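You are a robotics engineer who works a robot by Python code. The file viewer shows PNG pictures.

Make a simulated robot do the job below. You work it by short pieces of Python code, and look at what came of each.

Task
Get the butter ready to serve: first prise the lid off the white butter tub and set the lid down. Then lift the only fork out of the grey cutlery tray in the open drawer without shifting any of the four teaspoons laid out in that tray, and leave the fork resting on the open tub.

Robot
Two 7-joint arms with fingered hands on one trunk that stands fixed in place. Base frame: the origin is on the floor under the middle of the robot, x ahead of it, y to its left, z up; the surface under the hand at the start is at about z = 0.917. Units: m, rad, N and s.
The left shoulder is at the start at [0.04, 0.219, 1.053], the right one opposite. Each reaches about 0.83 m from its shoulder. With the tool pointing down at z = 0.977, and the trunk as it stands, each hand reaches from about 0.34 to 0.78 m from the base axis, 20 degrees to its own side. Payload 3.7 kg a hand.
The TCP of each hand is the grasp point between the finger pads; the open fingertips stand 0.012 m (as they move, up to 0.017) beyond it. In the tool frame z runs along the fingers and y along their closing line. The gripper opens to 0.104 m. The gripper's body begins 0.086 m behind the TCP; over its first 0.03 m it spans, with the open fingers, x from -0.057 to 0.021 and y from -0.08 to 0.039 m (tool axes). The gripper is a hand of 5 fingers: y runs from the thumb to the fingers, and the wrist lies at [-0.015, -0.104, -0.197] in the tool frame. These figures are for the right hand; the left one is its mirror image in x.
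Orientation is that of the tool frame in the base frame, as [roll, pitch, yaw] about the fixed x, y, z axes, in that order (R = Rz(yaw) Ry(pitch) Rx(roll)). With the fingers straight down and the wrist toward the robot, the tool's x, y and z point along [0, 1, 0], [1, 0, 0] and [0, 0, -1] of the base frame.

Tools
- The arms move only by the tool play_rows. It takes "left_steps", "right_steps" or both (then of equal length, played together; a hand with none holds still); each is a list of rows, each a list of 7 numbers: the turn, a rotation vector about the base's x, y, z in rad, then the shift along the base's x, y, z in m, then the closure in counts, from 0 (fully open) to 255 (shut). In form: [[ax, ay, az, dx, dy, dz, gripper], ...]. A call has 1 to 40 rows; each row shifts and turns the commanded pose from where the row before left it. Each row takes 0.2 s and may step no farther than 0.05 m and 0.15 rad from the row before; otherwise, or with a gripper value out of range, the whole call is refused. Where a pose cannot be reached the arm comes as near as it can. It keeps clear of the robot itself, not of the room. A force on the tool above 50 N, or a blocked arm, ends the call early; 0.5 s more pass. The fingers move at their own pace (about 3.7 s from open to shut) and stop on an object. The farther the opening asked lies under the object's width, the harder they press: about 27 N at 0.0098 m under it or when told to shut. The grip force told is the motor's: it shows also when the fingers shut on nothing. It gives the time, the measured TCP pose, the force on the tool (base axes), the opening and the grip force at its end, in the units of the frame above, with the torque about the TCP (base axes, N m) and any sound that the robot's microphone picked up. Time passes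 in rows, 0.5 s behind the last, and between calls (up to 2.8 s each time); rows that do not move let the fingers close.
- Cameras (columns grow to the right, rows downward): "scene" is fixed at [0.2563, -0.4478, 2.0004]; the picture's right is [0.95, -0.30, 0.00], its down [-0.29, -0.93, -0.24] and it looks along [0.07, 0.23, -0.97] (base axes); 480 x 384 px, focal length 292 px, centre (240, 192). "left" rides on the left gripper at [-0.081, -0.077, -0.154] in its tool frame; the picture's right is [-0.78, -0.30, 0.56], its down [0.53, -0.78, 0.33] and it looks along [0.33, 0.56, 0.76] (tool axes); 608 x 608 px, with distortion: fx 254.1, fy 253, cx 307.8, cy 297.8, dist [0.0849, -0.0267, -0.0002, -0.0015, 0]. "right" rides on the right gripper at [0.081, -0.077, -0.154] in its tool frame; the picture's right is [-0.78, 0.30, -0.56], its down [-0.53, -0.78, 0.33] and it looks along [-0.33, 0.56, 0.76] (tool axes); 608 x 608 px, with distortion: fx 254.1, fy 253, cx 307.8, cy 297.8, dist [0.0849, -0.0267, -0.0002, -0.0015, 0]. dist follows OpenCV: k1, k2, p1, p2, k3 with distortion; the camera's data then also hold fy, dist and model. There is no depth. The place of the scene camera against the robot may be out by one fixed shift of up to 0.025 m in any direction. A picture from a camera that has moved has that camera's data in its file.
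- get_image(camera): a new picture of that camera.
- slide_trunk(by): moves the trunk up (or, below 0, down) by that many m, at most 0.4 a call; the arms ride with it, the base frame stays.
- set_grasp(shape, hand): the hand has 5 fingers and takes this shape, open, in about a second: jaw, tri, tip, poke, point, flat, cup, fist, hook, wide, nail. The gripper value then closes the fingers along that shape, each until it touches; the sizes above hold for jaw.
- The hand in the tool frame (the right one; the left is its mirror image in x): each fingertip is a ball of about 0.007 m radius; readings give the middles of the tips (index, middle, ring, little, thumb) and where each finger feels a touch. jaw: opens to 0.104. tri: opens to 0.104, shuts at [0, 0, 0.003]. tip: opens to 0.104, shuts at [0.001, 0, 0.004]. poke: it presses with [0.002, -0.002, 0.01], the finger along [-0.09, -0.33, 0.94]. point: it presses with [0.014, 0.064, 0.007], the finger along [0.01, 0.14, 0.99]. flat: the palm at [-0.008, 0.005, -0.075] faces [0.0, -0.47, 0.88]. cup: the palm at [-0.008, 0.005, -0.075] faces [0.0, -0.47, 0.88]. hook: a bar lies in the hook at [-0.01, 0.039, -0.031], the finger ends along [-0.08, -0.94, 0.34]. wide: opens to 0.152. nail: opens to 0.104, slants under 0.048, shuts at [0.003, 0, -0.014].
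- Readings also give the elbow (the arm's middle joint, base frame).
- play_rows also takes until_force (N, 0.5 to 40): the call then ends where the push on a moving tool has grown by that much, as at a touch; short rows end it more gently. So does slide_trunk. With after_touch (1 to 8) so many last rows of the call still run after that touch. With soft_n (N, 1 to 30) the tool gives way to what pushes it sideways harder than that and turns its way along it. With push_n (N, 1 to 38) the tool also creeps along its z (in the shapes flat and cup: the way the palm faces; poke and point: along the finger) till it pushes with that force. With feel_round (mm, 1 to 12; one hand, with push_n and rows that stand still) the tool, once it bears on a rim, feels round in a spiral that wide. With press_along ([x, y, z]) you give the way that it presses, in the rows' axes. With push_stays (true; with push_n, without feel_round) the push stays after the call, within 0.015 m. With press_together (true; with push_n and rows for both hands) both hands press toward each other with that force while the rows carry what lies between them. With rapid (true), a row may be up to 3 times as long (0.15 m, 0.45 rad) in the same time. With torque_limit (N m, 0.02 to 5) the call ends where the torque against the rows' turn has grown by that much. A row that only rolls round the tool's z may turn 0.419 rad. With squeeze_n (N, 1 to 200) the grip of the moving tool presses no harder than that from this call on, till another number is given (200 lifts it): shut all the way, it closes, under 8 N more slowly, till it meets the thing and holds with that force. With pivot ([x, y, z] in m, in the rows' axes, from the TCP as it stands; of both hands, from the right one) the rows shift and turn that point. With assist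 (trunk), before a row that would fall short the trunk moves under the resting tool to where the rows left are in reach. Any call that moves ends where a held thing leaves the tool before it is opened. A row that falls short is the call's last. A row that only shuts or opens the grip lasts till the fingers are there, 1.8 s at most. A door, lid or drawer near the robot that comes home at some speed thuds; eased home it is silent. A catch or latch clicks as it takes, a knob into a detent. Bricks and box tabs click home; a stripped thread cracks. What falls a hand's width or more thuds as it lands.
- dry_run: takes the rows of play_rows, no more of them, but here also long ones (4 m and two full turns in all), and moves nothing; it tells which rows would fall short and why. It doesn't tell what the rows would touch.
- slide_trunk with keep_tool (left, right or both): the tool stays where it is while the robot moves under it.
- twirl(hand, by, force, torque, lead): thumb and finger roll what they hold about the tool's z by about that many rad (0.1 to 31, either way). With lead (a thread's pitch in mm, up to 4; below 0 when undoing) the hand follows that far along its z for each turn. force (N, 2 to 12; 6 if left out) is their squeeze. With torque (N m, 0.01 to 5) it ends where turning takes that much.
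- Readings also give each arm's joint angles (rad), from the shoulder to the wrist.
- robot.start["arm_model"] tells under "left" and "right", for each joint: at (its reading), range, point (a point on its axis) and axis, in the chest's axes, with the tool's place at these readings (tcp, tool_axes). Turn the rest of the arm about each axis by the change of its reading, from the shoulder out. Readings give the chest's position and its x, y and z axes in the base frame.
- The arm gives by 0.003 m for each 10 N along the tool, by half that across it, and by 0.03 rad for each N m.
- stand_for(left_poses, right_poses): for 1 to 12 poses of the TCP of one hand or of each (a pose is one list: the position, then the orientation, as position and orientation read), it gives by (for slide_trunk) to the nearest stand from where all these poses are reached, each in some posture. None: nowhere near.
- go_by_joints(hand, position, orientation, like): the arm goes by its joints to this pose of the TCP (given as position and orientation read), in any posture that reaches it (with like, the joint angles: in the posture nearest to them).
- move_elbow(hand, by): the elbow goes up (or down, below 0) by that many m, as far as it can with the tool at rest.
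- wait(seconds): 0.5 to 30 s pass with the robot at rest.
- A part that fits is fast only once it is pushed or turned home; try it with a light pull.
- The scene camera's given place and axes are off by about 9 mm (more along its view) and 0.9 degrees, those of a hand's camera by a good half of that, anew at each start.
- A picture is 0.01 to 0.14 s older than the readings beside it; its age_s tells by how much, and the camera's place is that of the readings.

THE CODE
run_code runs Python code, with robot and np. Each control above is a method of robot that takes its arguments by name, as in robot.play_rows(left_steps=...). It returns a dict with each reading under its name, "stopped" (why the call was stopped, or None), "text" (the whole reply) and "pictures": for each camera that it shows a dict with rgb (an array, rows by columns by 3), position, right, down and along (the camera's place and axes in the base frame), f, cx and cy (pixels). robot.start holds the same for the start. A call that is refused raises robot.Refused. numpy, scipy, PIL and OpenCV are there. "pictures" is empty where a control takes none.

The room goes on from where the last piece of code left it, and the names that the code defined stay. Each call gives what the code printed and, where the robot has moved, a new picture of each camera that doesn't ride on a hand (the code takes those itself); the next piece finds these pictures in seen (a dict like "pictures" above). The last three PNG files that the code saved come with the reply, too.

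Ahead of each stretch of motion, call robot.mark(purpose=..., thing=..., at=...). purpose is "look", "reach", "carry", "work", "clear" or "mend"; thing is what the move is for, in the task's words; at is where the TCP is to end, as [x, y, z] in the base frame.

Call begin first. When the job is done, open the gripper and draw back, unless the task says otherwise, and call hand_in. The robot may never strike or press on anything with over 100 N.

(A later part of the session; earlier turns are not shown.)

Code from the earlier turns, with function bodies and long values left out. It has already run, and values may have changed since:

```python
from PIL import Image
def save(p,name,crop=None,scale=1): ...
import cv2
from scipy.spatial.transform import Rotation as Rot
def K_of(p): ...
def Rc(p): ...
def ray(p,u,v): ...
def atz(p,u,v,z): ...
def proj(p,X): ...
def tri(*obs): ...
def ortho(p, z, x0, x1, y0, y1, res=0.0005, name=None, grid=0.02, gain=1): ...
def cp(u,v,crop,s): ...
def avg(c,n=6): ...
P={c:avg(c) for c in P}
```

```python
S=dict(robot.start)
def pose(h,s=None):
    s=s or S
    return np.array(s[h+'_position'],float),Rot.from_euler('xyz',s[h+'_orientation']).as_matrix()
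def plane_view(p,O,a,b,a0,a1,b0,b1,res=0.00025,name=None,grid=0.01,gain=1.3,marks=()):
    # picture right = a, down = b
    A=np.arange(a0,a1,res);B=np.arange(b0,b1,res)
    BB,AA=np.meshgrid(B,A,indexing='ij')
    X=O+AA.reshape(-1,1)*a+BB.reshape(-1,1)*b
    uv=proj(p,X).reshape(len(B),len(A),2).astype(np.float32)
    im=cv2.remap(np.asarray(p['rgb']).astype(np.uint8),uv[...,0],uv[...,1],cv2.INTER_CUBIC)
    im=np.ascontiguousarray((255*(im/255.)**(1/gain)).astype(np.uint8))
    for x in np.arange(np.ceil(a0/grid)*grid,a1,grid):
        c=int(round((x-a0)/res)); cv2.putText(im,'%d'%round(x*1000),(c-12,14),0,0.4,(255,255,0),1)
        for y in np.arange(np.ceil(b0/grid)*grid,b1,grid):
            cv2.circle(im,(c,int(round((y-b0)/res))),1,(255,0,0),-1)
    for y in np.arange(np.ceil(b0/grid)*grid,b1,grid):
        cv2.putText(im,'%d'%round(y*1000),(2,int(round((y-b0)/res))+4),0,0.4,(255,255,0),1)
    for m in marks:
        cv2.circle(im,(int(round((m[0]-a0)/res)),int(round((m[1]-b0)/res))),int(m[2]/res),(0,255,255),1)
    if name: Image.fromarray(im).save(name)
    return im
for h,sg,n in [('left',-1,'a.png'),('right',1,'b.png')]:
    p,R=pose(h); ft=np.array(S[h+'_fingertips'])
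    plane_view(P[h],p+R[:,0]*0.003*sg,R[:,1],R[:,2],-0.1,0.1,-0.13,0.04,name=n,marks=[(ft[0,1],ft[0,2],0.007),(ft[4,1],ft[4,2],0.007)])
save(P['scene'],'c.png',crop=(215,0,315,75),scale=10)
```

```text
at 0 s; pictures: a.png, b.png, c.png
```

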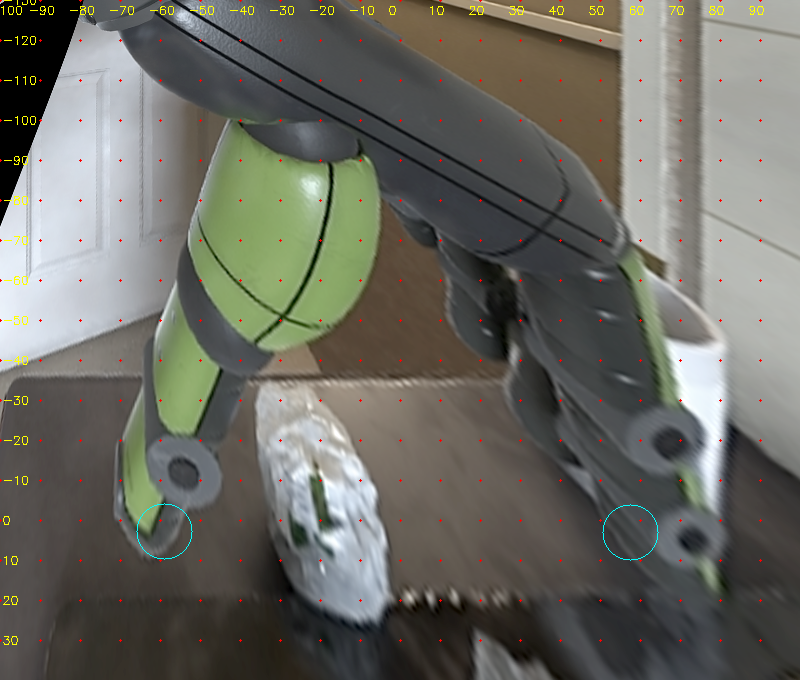

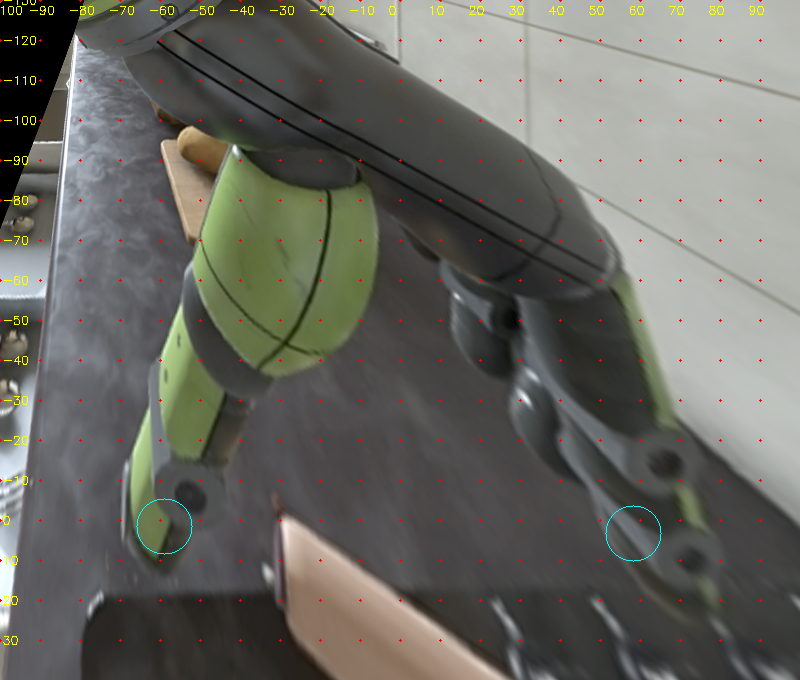

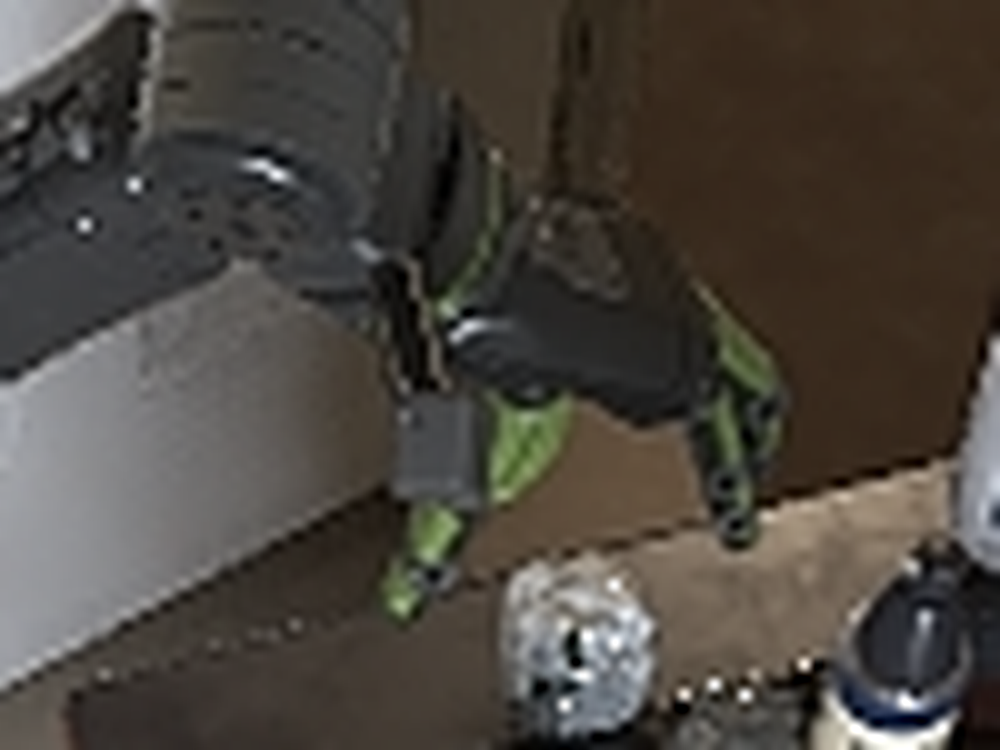

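```python
print('door',atz(P['scene'],178,88,0),atz(P['scene'],253,50,0),'rad',atz(P['scene'],163,47,0.15))
psi=np.radians(-13); U=np.array([np.cos(psi),np.sin(psi),0]); V=np.array([-np.sin(psi),np.cos(psi),0]); Z=np.array([0,0,1.])
C=np.array([0.515,0.137,0.])
def frame(y,z):
    z=np.array(z,float)/np.linalg.norm(z); y=np.array(y,float); y=y-z*(y@z); y/=np.linalg.norm(y)
    return np.stack([np.cross(y,z),y,z],1)
def rv(axis,a): return Rot.from_rotvec(np.array(axis,float)*a).as_matrix()
from scipy.interpolate import CubicSpline, PchipInterpolator
from scipy.spatial.transform import Slerp
def path(p0,R0,wps,n,g,ease=True):
    """wps: list of (p,R); smooth path in n rows. g: closure or (g0,g1)"""
    ps=np.array([p0]+[w[0] for w in wps]); Rs=Rot.from_matrix(np.array([R0]+[w[1] for w in wps]))
    d=np.array([max(np.linalg.norm(ps[i+1]-ps[i]),0.25*(Rs[i+1]*Rs[i].inv()).magnitude(),1e-6) for i in range(len(wps))])
    s=np.r_[0,np.cumsum(d)]/d.sum(); s[-1]=1
    t=np.linspace(0,1,n+1)
    if ease: t=0.4*t+0.6*(3*t**2-2*t**3)
    t=np.clip(t,0,1)
    pp=PchipInterpolator(s,ps)(t); RR=Slerp(s,Rs)(t)
    gs=np.linspace(g[0],g[1],n) if isinstance(g,tuple) else [g]*n
    return [[*map(float,(RR[i+1]*RR[i].inv()).as_rotvec()),*map(float,pp[i+1]-pp[i]),float(gs[i])] for i in range(n)]
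def rows(h,wps,n,g,**k): return path(*pose(h),wps,n,g,**k)
def upd(r,show=True):
    S.update({k:v for k,v in r.items() if k not in('pictures',)})
    if show: print(r['text'])
    return r
def RL(t,roll=0): 
    R=frame(V,U*np.cos(np.radians(t))-Z*np.sin(np.radians(t))); return rv(U,np.radians(roll))@R
RR_=frame(V,-Z)
pLg=C-0.037*U+Z*0.956
pLpre=C-0.10*U+Z*0.995
pRg=C+Z*0.985
pRpre=C-0.06*V+Z*1.085+0.02*U
def eul(R): return list(Rot.from_matrix(R).as_euler('xyz'))
print(robot.stand_for(left_poses=[[*pLg,*eul(RL(30))],[*pLpre,*eul(RL(30))]],right_poses=[[*pRg,*eul(RR_)]])['text'])
L=rows('left',[(C-0.075*U+Z*1.09,RL(55)),(pLpre,RL(30))],18,0)
R_=rows('right',[(pRpre,RR_)],18,0)
print(np.abs(np.array(L)).max(0))
r=robot.dry_run(left_steps=L,right_steps=R_); print(r)
```

```text
door [0.194  0.9605 0.    ] [0.8535 1.1151 0.    ] rad [0.1781 1.2223 0.15  ]
by: 0.1
[0.048  0.1101 0.1217 0.0112 0.0016 0.0224 0.    ]
{'stopped': None, 'text': 'left hand would fall short: row 15, 16, 17, 18 (row 15: joint 6, 7 at its end (1 is at the shoulder); short by 0.024 m and 0.105 rad; the last pose is in reach with the trunk moved by -0.1 m; with assist the robot looks for a place from which the rows are in reach)\nright hand would fall short: row 11, 12, 13, 14, 15, 16, 17, 18 (row 11: joint 7 at its end (1 is at the shoulder); short by 0.005 m and 0.017 rad; another posture of the arm reaches the last pose; with assist the robot looks for a place from which the rows are in reach)\nleft fingertips at the last pose, as now bent (base frame): [[0.434, 0.217, 0.999], [0.427, 0.219, 0.984], [0.415, 0.223, 0.971], [0.391, 0.225, 0.967], [0.404, 0.103, 0.994]]\nright fingertips at the last pose, as now bent (base frame): [[0.527, 0.132, 1.083], [0.544, 0.129, 1.082], [0.56, 0.125, 1.086], [0.575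, 0.12, 1.105], [0.507, 0.017, 1.084]]', 'left hand would fall short': 'row 15, 16, 17, 18 (row 15: joint 6, 7 at its end (1 is at the shoulder); short by 0.024 m and 0.105 rad; the last pose is in reach with the trunk moved by -0.1 m; with assist the robot looks for a place from which the rows are in reach)', 'right hand would fall short': 'row 11, 12, 13, 14, 15, 16, 17, 18 (row 11: joint 7 at its end (1 is at the shoulder); short by 0.005 m and 0.017 rad; another posture of the arm reaches the last pose; with assist the robot looks for a place from which the rows are in reach)', 'left fingertips at the last pose, as now bent (base frame)': [[0.434, 0.217, 0.999], [0.427, 0.219, 0.984], [0.415, 0.223, 0.971], [0.391, 0.225, 0.967], [0.404, 0.103, 0.994]], 'right fingertips at the last pose, as now bent (base frame)': [[0.527, 0.132, 1.083], [0.544, 0.129, 1.082], [0.56, 0.125, 1.086], [0.575, 0.12, 1.105], [0.507, 0.017, 1.084]], 'pictures': {}}
at 0 s; pictures: scene
```

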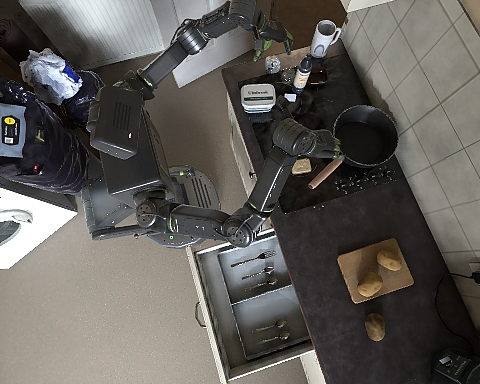

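```python
AM=robot.start['arm_model']
from scipy.optimize import least_squares
def fk(h,q,dz=0,full=False):
    m=AM[h]; R=np.eye(3); t=np.zeros(3); pts=[]; axs=[]
    for i in range(7):
        p=np.array(m['point'][i]); a=np.array(m['axis'][i]); a=a/np.linalg.norm(a)
        pts.append(R@p+t); axs.append(R@a)
        Ri=cv2.Rodrigues(a*(q[i]-m['at'][i]))[0]
        t=R@(p-Ri@p)+t; R=R@Ri
    CA=np.array(S['chest axes']).T; cpos=np.array(S['chest position'])+[0,0,dz]
    p=CA@(R@np.array(m['tcp'])+t)+cpos; Rt=CA@R@np.array(m['tool_axes']).T
    if full: return p,Rt,np.array(pts)@CA.T+cpos,np.array(axs)@CA.T
    return p,Rt
def ik(h,p,R,q0,dz=0,it=150,center=0.05):
    q=np.array(q0,float); rg=np.array(AM[h]['range']); mid=rg.mean(1); hw=(rg[:,1]-rg[:,0])/2
    for k in range(it):
        pp,Rt,pts,axs=fk(h,q,dz,True)
        e=np.r_[p-pp,0.3*cv2.Rodrigues(R@Rt.T)[0].ravel()]
        J=np.r_[np.cross(axs,pp-pts).T,0.3*axs.T]
        Ji=J.T@np.linalg.inv(J@J.T+1e-4*np.eye(6))
        dq=Ji@e
        if k<it-10: dq+=(np.eye(7)-Ji@J)@(-center*4*((q-mid)/hw)**7)
        dq*=min(1,0.2/ (np.abs(dq).max()+1e-9))
        q=np.clip(q+dq,rg[:,0],rg[:,1])
    return q,np.linalg.norm(e),np.minimum(q-rg[:,0],rg[:,1]-q).min(),pts[3]
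def follow(h,p,R,dz=0,q0=None,n=8):
    q=np.array(S[h+'_joint angles']) if q0 is None else q0
    p0,R0=fk(h,q,dz); sl=Slerp([0,1],Rot.from_matrix([R0,R]))
    for t in np.linspace(0,1,n+1)[1:]:
        q,e,m,el=ik(h,p0+(p-p0)*t,sl(t).as_matrix(),q,dz,it=25 if t<1 else 150)
    return q,round(e,4),round(m,2),el
def tiltf(y,d,t): return frame(y,d*np.cos(np.radians(t))-Z*np.sin(np.radians(t)))
cands={
'L hold near':('left',pLg,RL(30)),
'L hold near15':('left',pLg,RL(15)),
'L hold side':('left',C+0.02*V+Z*0.956,tiltf(U,-V,30)),
'R hold near':('right',pLg,tiltf(-V,U,30)),
'R hold side':('right',C-0.02*V+Z*0.956,tiltf(U,V,30)),
'L lid thumb+':('left',pRg,frame(-V,-Z)),
'L lid thumb-':('left',pRg,frame(V,-Z)),
'R lid thumb-':('right',pRg,frame(V,-Z)),
'R lid long':('right',pRg,frame(U,-Z)),
'R fork thumb+':('right',np.array([0.3,-0.44,0.755]),frame([0,-1,0],-Z)),
'R fork thumb-':('right',np.array([0.3,-0.44,0.755]),frame([0,1,0],-Z)),
}
qf=np.array(S['right_joint angles']); qf[4]+=np.pi; qf[5]*=-1; qf[6]+=np.pi
for k,(h,p,R) in cands.items():
    for dz in(-0.1,0,0.1,0.17):
        print(k,dz,*follow(h,p,R,dz))
        if h=='right': print('     flipped',*follow(h,p,R,dz,qf))
```

```text
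L hold near -0.1 [ 1.9044  0.5757 -1.5536  2.2875  0.8458 -2.0071  3.002 ] 0.0564 0.0 [0.3011 0.3765 1.0441]
L hold near 0 [ 0.3917 -0.2164 -0.4699  2.3304 -0.9099 -1.7654  1.547 ] 0.0 0.18 [0.1736 0.1435 0.7753]
L hold near 0.1 [ 0.1206 -0.0658 -0.511   2.2511 -0.8842 -1.5267  1.853 ] 0.0 0.26 [0.095  0.1898 0.8416]
L hold near 0.17 [-0.0102 -0.0045 -0.5084  2.1266 -0.9157 -1.3498  2.0574] 0.0 0.39 [0.0539 0.2093 0.9057]
L hold near15 -0.1 [ 0.5885 -0.2199 -0.4807  2.3769 -0.9093 -1.768   1.5899] 0.0 0.14 [0.2251 0.1422 0.7071]
L hold near15 0 [ 0.245  -0.0712 -0.5465  2.3624 -0.926  -1.5197  1.8836] 0.0 0.15 [0.1328 0.1875 0.751 ]
L hold near15 0.1 [-0.0175  0.0035 -0.5279  2.2198 -1.021  -1.2335  2.1862] 0.0 0.29 [0.0514 0.2115 0.8356]
L hold near15 0.17 [-0.1452 -0.0187 -0.4658  2.0576 -1.1448 -1.0238  2.3935] 0.0 0.38 [0.0115 0.2055 0.9068]
L hold side -0.1 [ 1.1203  0.8702 -0.5828  1.6304  1.8277 -1.1655  0.7422] 0.0 0.84 [0.2386 0.4559 0.8754]
L hold side 0 [ 0.8437  0.874  -0.536   1.6717  1.7974 -1.0392  0.5788] 0.0 0.84 [0.209  0.4572 0.9254]
L hold side 0.1 [ 0.6127  0.7979 -0.4793  1.6057  1.7644 -0.9704  0.3625] 0.0 0.91 [0.1853 0.4411 0.9767]
L hold side 0.17 [ 0.4905  0.6958 -0.4203  1.4944  1.7365 -0.9704  0.1808] 0.0 1.02 [0.1729 0.4175 1.0123]
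R hold near -0.1 [ 2.174  -0.4014 -1.9803  0.8608 -1.6203  2.0071  0.2104] 0.1568 0.0 [ 0.2784 -0.077   1.1084]
     flipped [ 2.171  -0.4014 -1.9416  0.8862  1.4874 -2.0071  3.002 ] 0.1356 0.0 [ 0.2782 -0.0768  1.1085]
R hold near 0 [ 1.8938 -0.4014 -2.0107  0.9249 -1.7732  2.0071  0.3944] 0.1613 0.0 [ 0.3123 -0.0773  1.1359]
     flipped [ 0.863  -0.4014 -0.815   1.0374 -1.1786 -2.0071  2.3945] 0.2231 0.0 [ 0.2657 -0.0805  0.8771]
R hold near 0.1 [ 1.5406 -0.4014 -2.0423  0.8531 -2.0507  2.0071  0.4553] 0.1724 0.0 [ 0.3242 -0.0775  1.1359]
     flipped [ 0.7174 -0.4014 -0.92    0.9079 -1.0368 -2.0071  2.7033] 0.1953 0.0 [ 0.2359 -0.0792  0.9451]
R hold near 0.17 [ 1.2591 -0.4014 -2.0177  0.7078 -2.3494  2.0071  0.4085] 0.188 0.0 [ 0.3083 -0.0773  1.1281]
     flipped [ 0.6862 -0.4014 -1.0038  0.7358 -0.8801 -2.0071  2.9422] 0.1984 0.0 [ 0.2278 -0.0784  1.0083]
R hold side -0.1 [ 1.8279  0.4017 -1.5643  1.9008 -2.3519  0.9549 -0.682 ] 0.0 0.51 [ 0.3294 -0.3234  1.0294]
     flipped [ 1.3111  0.2466 -0.9764  1.9011  0.6242 -1.321   1.9987] 0.0 0.61 [ 0.3436 -0.2791  0.8839]
R hold side 0 [ 1.4719  0.4041 -1.5005  1.9432 -2.6738  1.0005 -0.7026] 0.0 0.19 [ 0.3377 -0.3241  1.0249]
     flipped [ 0.9578  0.2178 -0.9282  1.9434  0.3715 -1.237   1.8675] 0.0 0.57 [ 0.3026 -0.2706  0.8827]
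R hold side 0.1 [ 0.9435  0.3497 -1.2264  1.8777 -2.8623  0.9697 -1.0098] 0.028 0.0 [ 0.29   -0.3087  0.9799]
     flipped [ 0.6779  0.2096 -0.9148  1.876   0.1881 -1.0286  1.7664] 0.0 0.61 [ 0.2457 -0.2682  0.9166]
R hold side 0.17 [ 0.3429  0.0074 -0.6417  1.7716 -2.8623  0.8795 -1.8013] 0.0526 0.0 [ 0.1617 -0.2087  0.9299]
     flipped [ 0.534   0.201  -0.9111  1.7653  0.0907 -0.8411  1.7287] 0.0 0.6 [ 0.2099 -0.2656  0.9591]
L lid thumb+ -0.1 [ 1.8965  0.4655 -1.3528  0.936   2.2312 -1.7796 -1.0715] 0.0 0.23 [0.315  0.3455 1.0507]
L lid thumb+ 0 [ 1.676   0.575  -1.3042  1.1771  2.122  -1.6208 -1.0737] 0.0 0.39 [0.3142 0.3768 1.0874]
L lid thumb+ 0.1 [ 1.4529  0.6148 -1.2622  1.2727  1.9946 -1.4998 -1.1322] 0.0 0.51 [0.3085 0.3879 1.1273]
L lid thumb+ 0.17 [ 1.3002  0.6078 -1.2309  1.2679  1.9032 -1.4306 -1.2009] 0.0 0.58 [0.3027 0.3862 1.157 ]
L lid thumb- -0.1 [ 2.3809  0.1221 -2.1604  1.2007  1.914  -1.885   2.073 ] 0.0 0.12 [0.266  0.2427 1.175 ]
L lid thumb- 0 [ 2.2232  0.1892 -2.1329  1.4094  1.8084 -1.7774  2.2954] 0.0 0.23 [0.2961 0.2636 1.2357]
L lid thumb- 0.1 [ 2.0034  0.2232 -2.1007  1.4969  1.638  -1.7154  2.4602] 0.0 0.29 [0.3281 0.2739 1.2752]
L lid thumb- 0.17 [ 1.8122  0.2385 -2.0545  1.4925  1.4784 -1.7057  2.5334] 0.0 0.3 [0.3451 0.2783 1.2888]
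R lid thumb- -0.1 [ 1.8203 -0.1396 -1.0247  0.7635 -1.5209  1.4995 -3.002 ] 0.153 0.0 [ 0.339  -0.1568  1.0403]
     flipped [ 1.8958 -0.0806 -1.2529  0.8095  1.8531 -1.3966 -0.3598] 0.0 0.32 [ 0.3357 -0.1733  1.0594]
R lid thumb- 0 [ 1.6264 -0.017  -1.1649  1.0529 -1.5495  1.3274 -3.002 ] 0.127 0.0 [ 0.3554 -0.1941  1.0787]
     flipped [ 1.6897  0.0177 -1.2955  1.0752  1.7171 -1.2479 -0.276 ] 0.0 0.42 [ 0.3541 -0.2041  1.0961]
R lid thumb- 0.1 [ 1.4973  0.0465 -1.3364  1.1577 -1.564   1.1267 -3.002 ] 0.1267 0.0 [ 0.3568 -0.2131  1.1344]
     flipped [ 1.4901  0.0552 -1.3328  1.1765  1.5682 -1.1282 -0.27  ] 0.0 0.46 [ 0.3567 -0.2159  1.1322]
R lid thumb- 0.17 [ 1.4171  0.056  -1.4513  1.1509 -1.5693  0.9867 -3.002 ] 0.1374 0.0 [ 0.354  -0.2157  1.1768]
     flipped [ 1.3513  0.0561 -1.3503  1.1714  1.471  -1.0511 -0.3077] 0.0 0.46 [ 0.3506 -0.2161  1.1582]
R lid long -0.1 [ 2.2033 -0.2725 -1.7156  0.8948 -1.5345  1.5823 -1.7943] 0.0 0.13 [ 0.2834 -0.1134  1.1281]
     flipped [ 2.1843 -0.2697 -1.6801  0.8957  1.5672 -1.6026  1.3481] 0.0 0.13 [ 0.2865 -0.1141  1.1242]
R lid long 0 [ 2.0348 -0.2123 -1.7522  1.1432 -1.6892  1.5044 -1.5761] 0.0 0.19 [ 0.3147 -0.1318  1.1867]
     flipped [ 2.0067 -0.2075 -1.7122  1.1438  1.4081 -1.5345  1.5616] 0.0 0.19 [ 0.3184 -0.1331  1.1798]
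R lid long 0.1 [ 1.8237 -0.2012 -1.7943  1.2405 -1.8928  1.4597 -1.4349] 0.0 0.2 [ 0.3378 -0.1353  1.2255]
     flipped [ 1.7653 -0.1901 -1.7191  1.2411  1.1672 -1.5188  1.6846] 0.0 0.21 [ 0.342  -0.1385  1.2096]
R lid long 0.17 [ 1.6621 -0.2087 -1.8304  1.2356 -2.0426  1.4267 -1.3771] 0.0 0.19 [ 0.345  -0.1332  1.2459]
     flipped [ 1.559  -0.1885 -1.697   1.2362  0.9563 -1.5223  1.707 ] 0.0 0.21 [ 0.3473 -0.1389  1.2169]
R fork thumb+ -0.1 [ 1.5898  1.5411 -1.5936  2.3531 -2.0507  2.0071 -0.8693] 0.0048 0.0 [ 0.069  -0.5342  0.9532]
     flipped [ 1.5678  1.5415 -1.5712  2.3534  1.0904 -2.0071  2.2718] 0.0051 0.0 [ 0.0689 -0.5342  0.953 ]
R fork thumb+ 0 [ 1.2425  1.4842 -1.6352  2.2863 -2.2792  1.7897 -0.7164] 0.0 0.22 [ 0.084  -0.532   1.0366]
     flipped [ 1.1263  1.4846 -1.5139  2.2866  0.8567 -1.798   2.4179] 0.0 0.21 [ 0.0827 -0.532   1.0338]
R fork thumb+ 0.1 [ 1.0386  1.3411 -1.7435  2.1025 -2.4551  1.594  -0.5682] 0.0 0.41 [ 0.1166 -0.5221  1.1038]
     flipped [ 0.5684  1.3313 -1.2141  2.1029  0.6234 -1.6654  2.4806] 0.0 0.34 [ 0.0958 -0.5214  1.0781]
R fork thumb+ 0.17 [ 0.9477  1.2083 -1.8276  1.9165 -2.5297  1.46   -0.4745] 0.0 0.33 [ 0.1426 -0.5075  1.1428]
     flipped [ 0.1193  1.1164 -0.7967  1.917   0.3919 -1.6336  2.354 ] 0.0 0.37 [ 0.0716 -0.4964  1.0737]
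R fork thumb- -0.1 [ 0.4402  0.9585  0.2589  1.4686 -1.3844  2.0071 -3.002 ] 0.4492 0.0 [ 0.1324 -0.4806  0.8005]
     flipped [ 1.3312  1.6936 -1.3628  1.7267  2.2411 -1.5222 -1.5627] 0.0 0.48 [ 0.0217 -0.5349  0.9617]
R fork thumb- 0 [ 0.1506  0.9672  0.2053  1.5283 -1.5357  1.8971 -3.002 ] 0.5004 0.0 [ 0.0853 -0.4815  0.8818]
     flipped [ 1.0892  1.6348 -1.4487  1.6723  2.2474 -1.2621 -1.7626] 0.0 0.61 [ 0.0403 -0.5355  1.0555]
R fork thumb- 0.1 [ 0.1891  0.9552 -0.0823  1.2697 -1.5546  1.6461 -3.002 ] 0.575 0.0 [ 0.0939 -0.4758  0.9757]
     flipped [ 0.4604  1.4713 -1.0401  1.5095  2.2448 -1.1011 -1.9264] 0.0 0.62 [ 0.0703 -0.5316  1.114 ]
R fork thumb- 0.17 [ 0.3546  0.8748 -0.323   0.9229 -1.5596  1.5242 -3.002 ] 0.6454 0.0 [ 0.1297 -0.4571  1.0344]
     flipped [ 0.0471  1.1954 -0.5019  1.3249  1.9703 -1.211  -1.9366] 0.0 0.8 [ 0.063  -0.5093  1.0988]
at 0 s; pictures: none, as the robot has not moved
```

```python
from scipy.optimize import minimize
def best(h,p,R,q0,dz=0):
    rg=np.array(AM[h]['range'])
    def eq(x):
        pp,Rt=fk(h,x[:7],dz); return np.r_[p-pp,0.3*cv2.Rodrigues(R@Rt.T)[0].ravel()]
    r=minimize(lambda x:-x[7],np.r_[q0,0],constraints=[{'type':'eq','fun':eq},{'type':'ineq','fun':lambda x:np.r_[x[:7]-rg[:,0],rg[:,1]-x[:7]]-x[7]}],method='SLSQP',options={'maxiter':80})
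    return r.x[:7].round(2),round(r.x[7],2),round(np.linalg.norm(eq(r.x)),4),fk(h,r.x[:7],dz,True)[2][3].round(2)
q0=np.array([1.9,0.05,-1.9,1.17,-1.8,1.1,-3.0])
for dz in (0,0.1,0.17):
    for pitch in (-30,-15,0,15,30):
        print(dz,pitch,*best('right',pRg,rv(V,np.radians(pitch))@RR_,q0,dz))
```

```text
0 -30 [ 2.14  0.06 -1.91  1.51 -1.57  0.7  -3.04] -0.04 0.0 [ 0.31 -0.22  1.22]
0 -15 [ 1.79  0.08 -1.46  1.32 -1.57  1.08 -3.28] -0.28 0.0 [ 0.35 -0.22  1.12]
0 0 [ 1.61 -0.01 -1.15  1.07 -1.57  1.34 -3.41] -0.41 0.0 [ 0.36 -0.2   1.07]
0 15 [ 1.55 -0.14 -0.92  0.77 -1.57  1.52 -3.51] -0.51 0.0 [ 0.35 -0.16  1.06]
0 30 [ 1.64 -0.41  0.33  0.2  -2.63  1.75 -3.76] -1.58 0.0026 [ 0.33 -0.1   1.09]
0.1 -30 [ 2.11 -0.05 -2.19  1.58 -1.86  0.45 -2.65] 0.35 0.0 [ 0.32 -0.18  1.31]
0.1 -15 [ 1.77  0.1  -1.76  1.4  -1.58  0.78 -3.19] -0.19 0.0 [ 0.35 -0.23  1.21]
0.1 0 [ 1.49  0.06 -1.34  1.18 -1.57  1.13 -3.41] -0.41 0.0 [ 0.36 -0.22  1.13]
0.1 15 [ 1.38 -0.07 -1.05  0.89 -1.57  1.37 -3.55] -0.54 0.0 [ 0.35 -0.18  1.1 ]
0.1 30 [ 1.42 -0.24 -0.82  0.41 -1.57  1.55 -3.72] -0.72 0.0 [ 0.34 -0.13  1.12]
0.17 -30 [ 1.83  0.   -2.08  1.56 -2.18  0.59 -2.6 ] 0.4 0.0 [ 0.35 -0.2   1.3 ]
0.17 -15 [ 1.78  0.04 -2.01  1.4  -1.57  0.54 -3.12] -0.11 0.0 [ 0.35 -0.21  1.28]
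0.17 0 [ 1.42  0.07 -1.46  1.17 -1.57  0.98 -3.45] -0.44 0.0 [ 0.35 -0.22  1.18]
0.17 15 [ 1.28 -0.06 -1.12  0.87 -1.57  1.26 -3.62] -0.62 0.0 [ 0.34 -0.18  1.14]
0.17 30 [ 1.35 -0.29 -0.85  0.27 -1.57  1.47 -3.88] -0.88 0.0 [ 0.33 -0.11  1.17]
at 0 s; pictures: none, as the robot has not moved
```

```python
RLid=frame(-V,-Z); RHold=tiltf(U,V,28)
pLpre=C+Z*1.06+0.0*V; pRpre=C-0.09*V+Z*0.975
L=rows('left',[(pLpre,RLid)],18,0); R_=rows('right',[(C-0.16*V+Z*1.02,tiltf(U,V,40)),(pRpre,RHold)],18,0)
print(np.linalg.norm(np.array(L)[:,:3],axis=1).max(),np.linalg.norm(np.array(R_)[:,:3],axis=1).max())
L2=path(pLpre,RLid,[(C+Z*0.985,RLid)],6,0); R2=path(pRpre,RHold,[(C-0.01*V+Z*0.953,RHold)],6,0)
print(robot.dry_run(left_steps=L+L2,right_steps=R_+R2)['text'])
```

```text
0.12940587760013725 0.08469337636318831
every row is in reach
left fingertips at the last pose, as now bent (base frame): [[0.494, 0.084, 0.982], [0.51, 0.079, 0.982], [0.527, 0.074, 0.986], [0.542, 0.074, 1.005], [0.526, 0.196, 0.983]]
right fingertips at the last pose, as now bent (base frame): [[0.569, 0.12, 0.958], [0.569, 0.113, 0.943], [0.566, 0.102, 0.93], [0.559, 0.079, 0.925], [0.455, 0.143, 0.953]]
at 0 s; pictures: scene
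```

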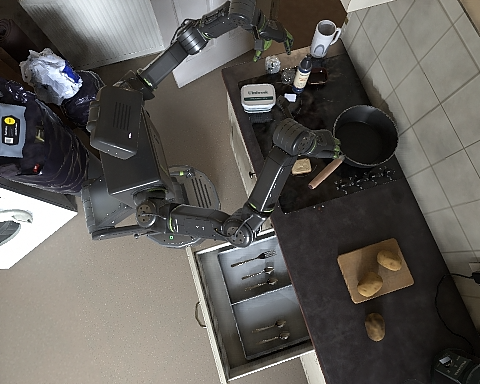

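```python
robot.mark(purpose='reach',thing='white butter tub',at=[float(x) for x in pRpre])
upd(robot.set_grasp(shape='wide',hand='right'),False); print(S['right_fingertips'],S['right_opening'])
L=rows('left',[(pLpre,RLid)],18,0); R_=rows('right',[(C-0.16*V+Z*1.02,tiltf(U,V,40)),(pRpre,RHold)],18,15)
upd(robot.play_rows(left_steps=L,right_steps=R_))
P0=P; S0=dict(robot.start)
P1={c:avg(c,4) for c in P}; S1=dict(S)
save(P1['left'],'l.png',scale=2); save(P1['right'],'r.png',scale=2); save(P1['scene'],'s.png',crop=(140,0,380,200),scale=5)
```

```text
[[0.0062, 0.0825, -0.0132], [-0.011, 0.08, -0.011], [-0.0278, 0.0792, -0.0134], [-0.0445, 0.0731, -0.0334], [-0.0013, -0.0833, -0.0138]] 0.1487
t: 5.6
left_position: [0.5134, 0.1378, 1.0594]
left_orientation: [3.139, 0.003, -0.225]
left_ft_force: [0.0, 0.0, 0.2]
left_moment: [0.01, -0.03, 0.03]
left_opening: 0.1038
left_grasp_force: 0.2
left_shape: jaw
left_fingertips: [[-0.0057, 0.0576, 0.0031], [0.0107, 0.0588, 0.0041], [0.0281, 0.0602, 0.0001], [0.0424, 0.0568, -0.0194], [0.0009, -0.0589, 0.0027]]
left_joint angles: [1.665, 0.45, -0.939, 1.047, 1.927, -1.892, -0.96]
left_elbow: [0.3298, 0.3456, 1.0923]
right_position: [0.4936, 0.0497, 0.9762]
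right_orientation: [-3.137, -1.08, 1.335]
right_ft_force: [0.0, -0.8, 0.5]
right_moment: [-0.03, -0.03, 0.03]
right_opening: 0.1419
right_grasp_force: 0.1
right_shape: wide
right_fingertips: [[0.0071, 0.078, -0.0101], [-0.0111, 0.0792, -0.009], [-0.0278, 0.0792, -0.0134], [-0.045, 0.0733, -0.0336], [-0.0003, -0.0792, -0.0094]]
right_joint angles: [1.176, 0.564, -1.115, 2.138, -2.611, 1.11, -1.002]
right_elbow: [0.3005, -0.3727, 0.9551]
left joints allow a turn about the tool's z of: [0.349, -3.665]
right joints allow a turn about the tool's z of: [5.236, -2.967]
trunk travel left (down, up): [-0.29, 0.181]
chest position: [0.002, 0.0015, 1.0529]
chest axes: [[1.0, 0.0, -0.0023], [0.0, 1.0, -0.0002], [0.0023, 0.0002, 1.0]]
at 6 s; pictures: scene, l.png, r.png, s.png
```

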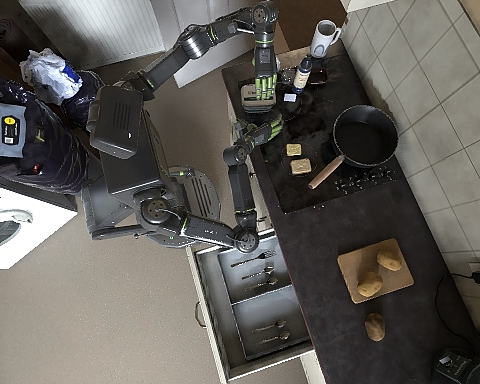

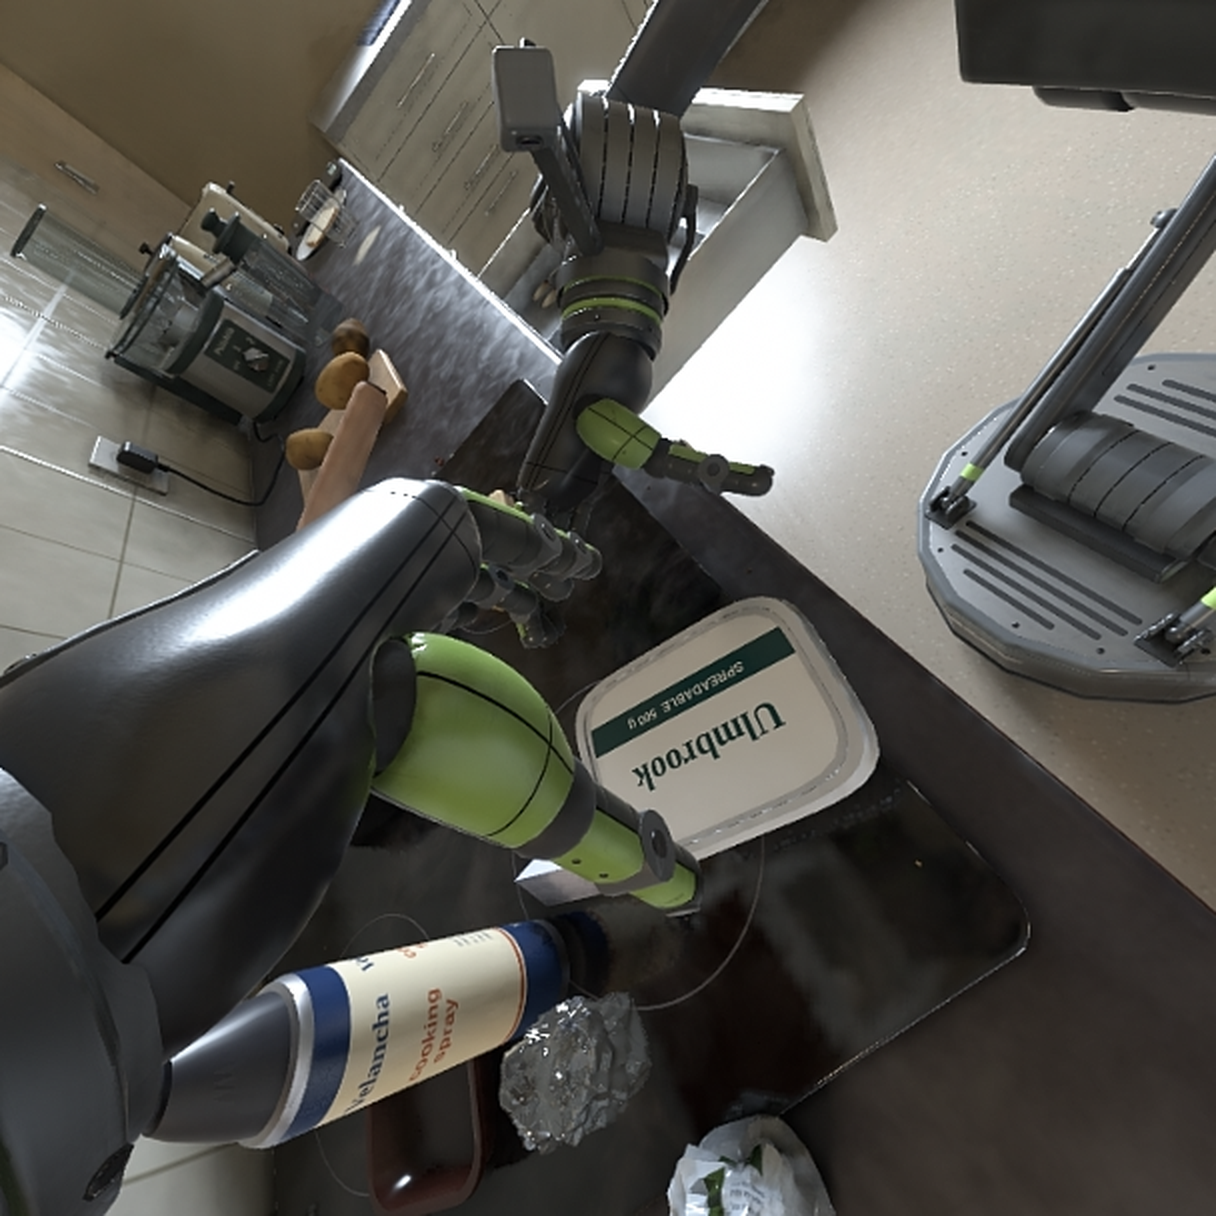

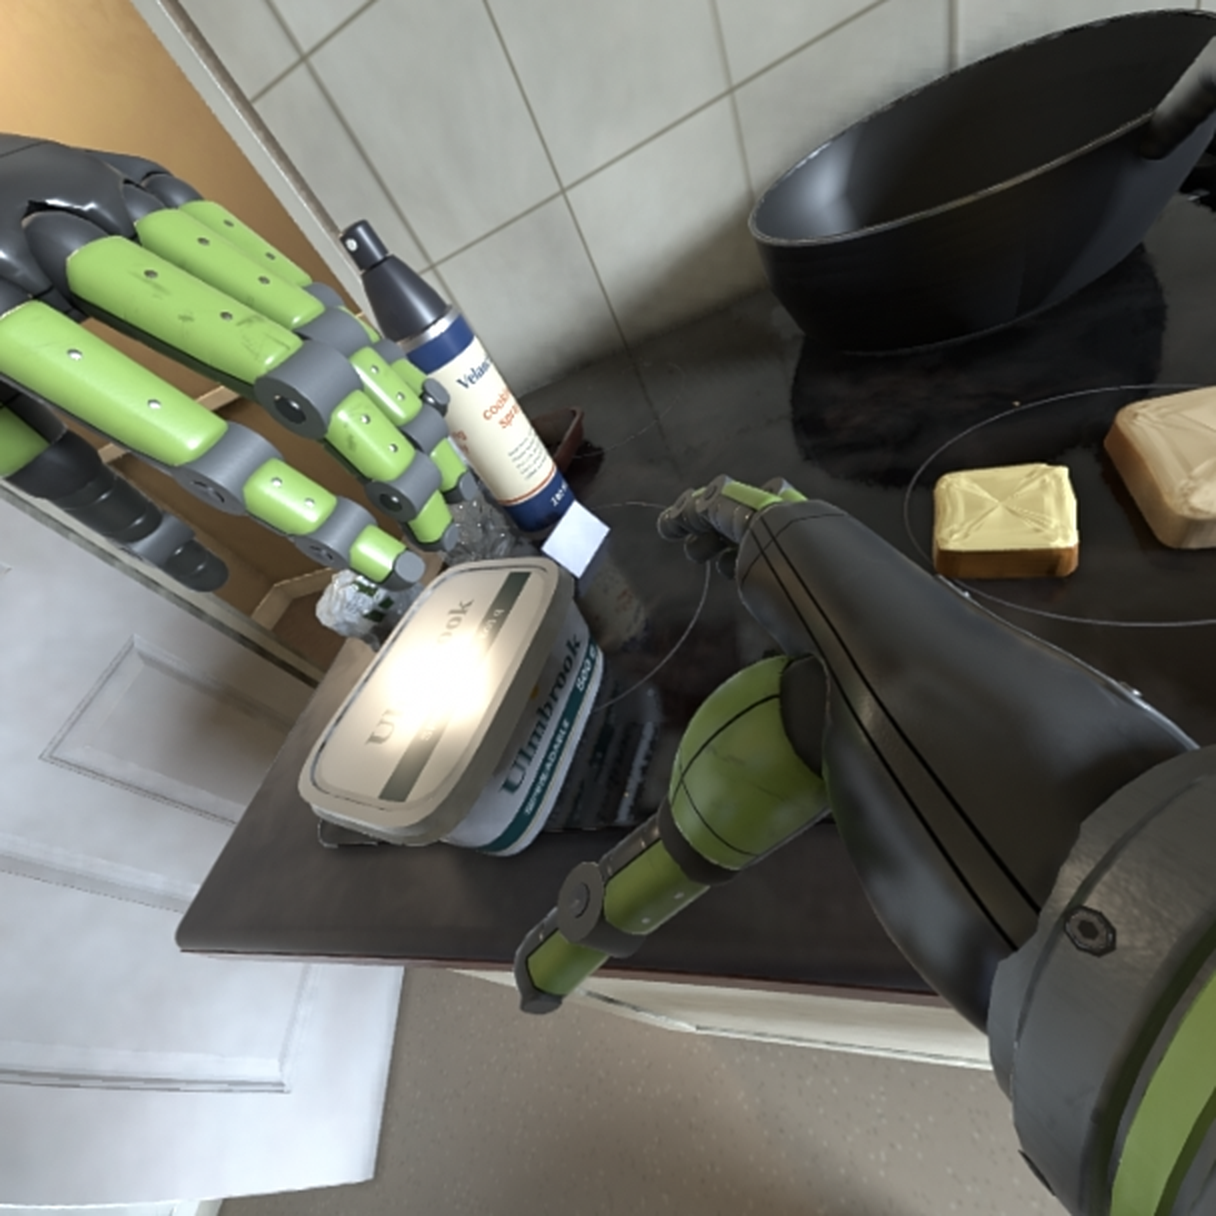

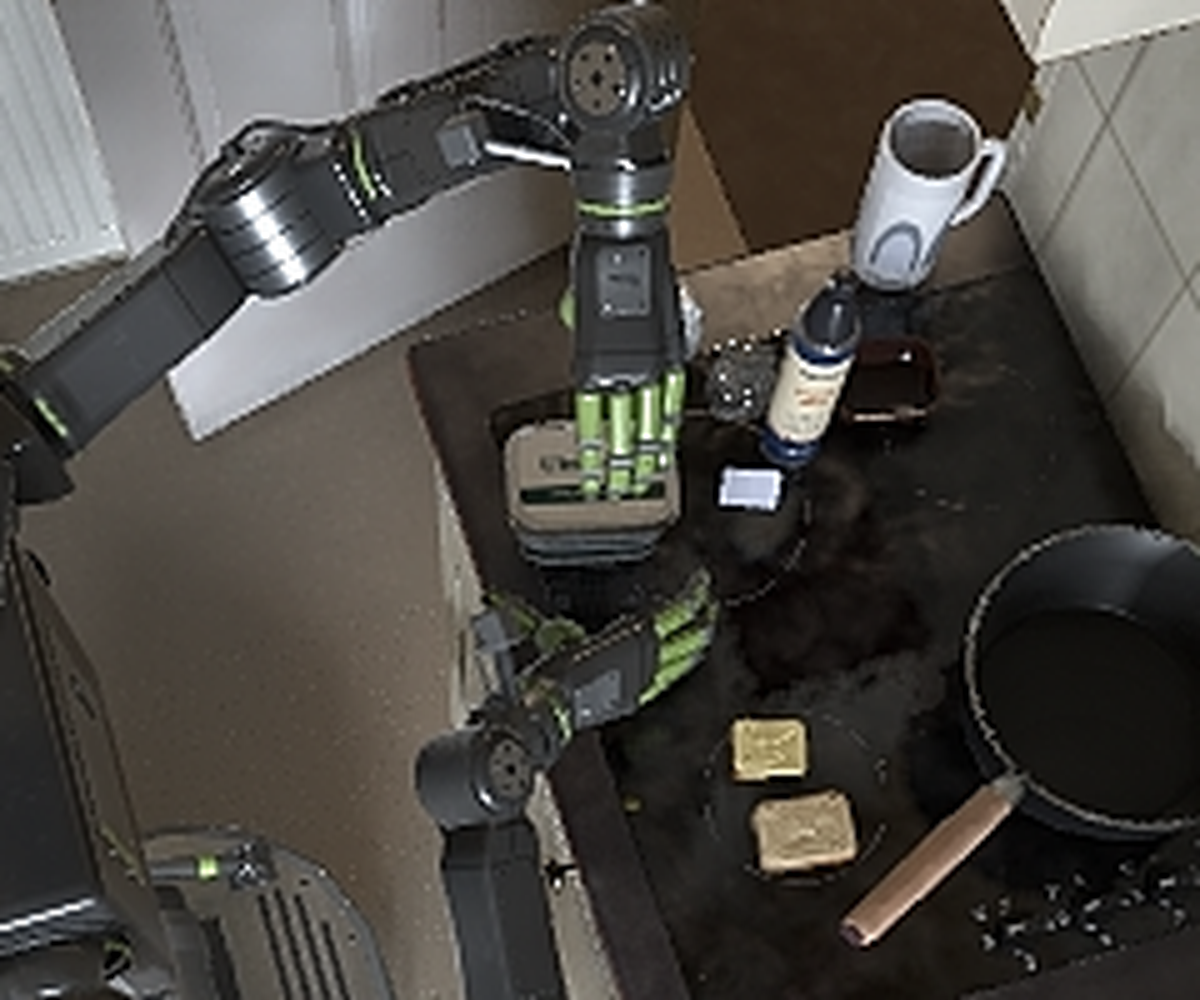

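```python
def zoom(p,name,crop,s,gain=1.3,pts=None):
    im=Image.fromarray(np.asarray(p['rgb']).astype(np.uint8)).crop(crop); im=im.resize((im.width*s,im.height*s),Image.BICUBIC)
    a=np.ascontiguousarray((255*(np.asarray(im)/255.)**(1/gain)).astype(np.uint8))
    if pts is not None:
        for u,v in pts: cv2.circle(a,(int(round((u+0.5-crop[0])*s)),int(round((v+0.5-crop[1])*s))),2,(255,0,0),-1)
    Image.fromarray(a).save(name)
zoom(P1['left'],'a.png',(250,280,530,490),5)
zoom(P1['right'],'b.png',(130,240,330,440),6)
zoom(P0['left'],'c.png',(350,280,600,510),5)
```

```text
at 6 s; pictures: a.png, b.png, c.png
```

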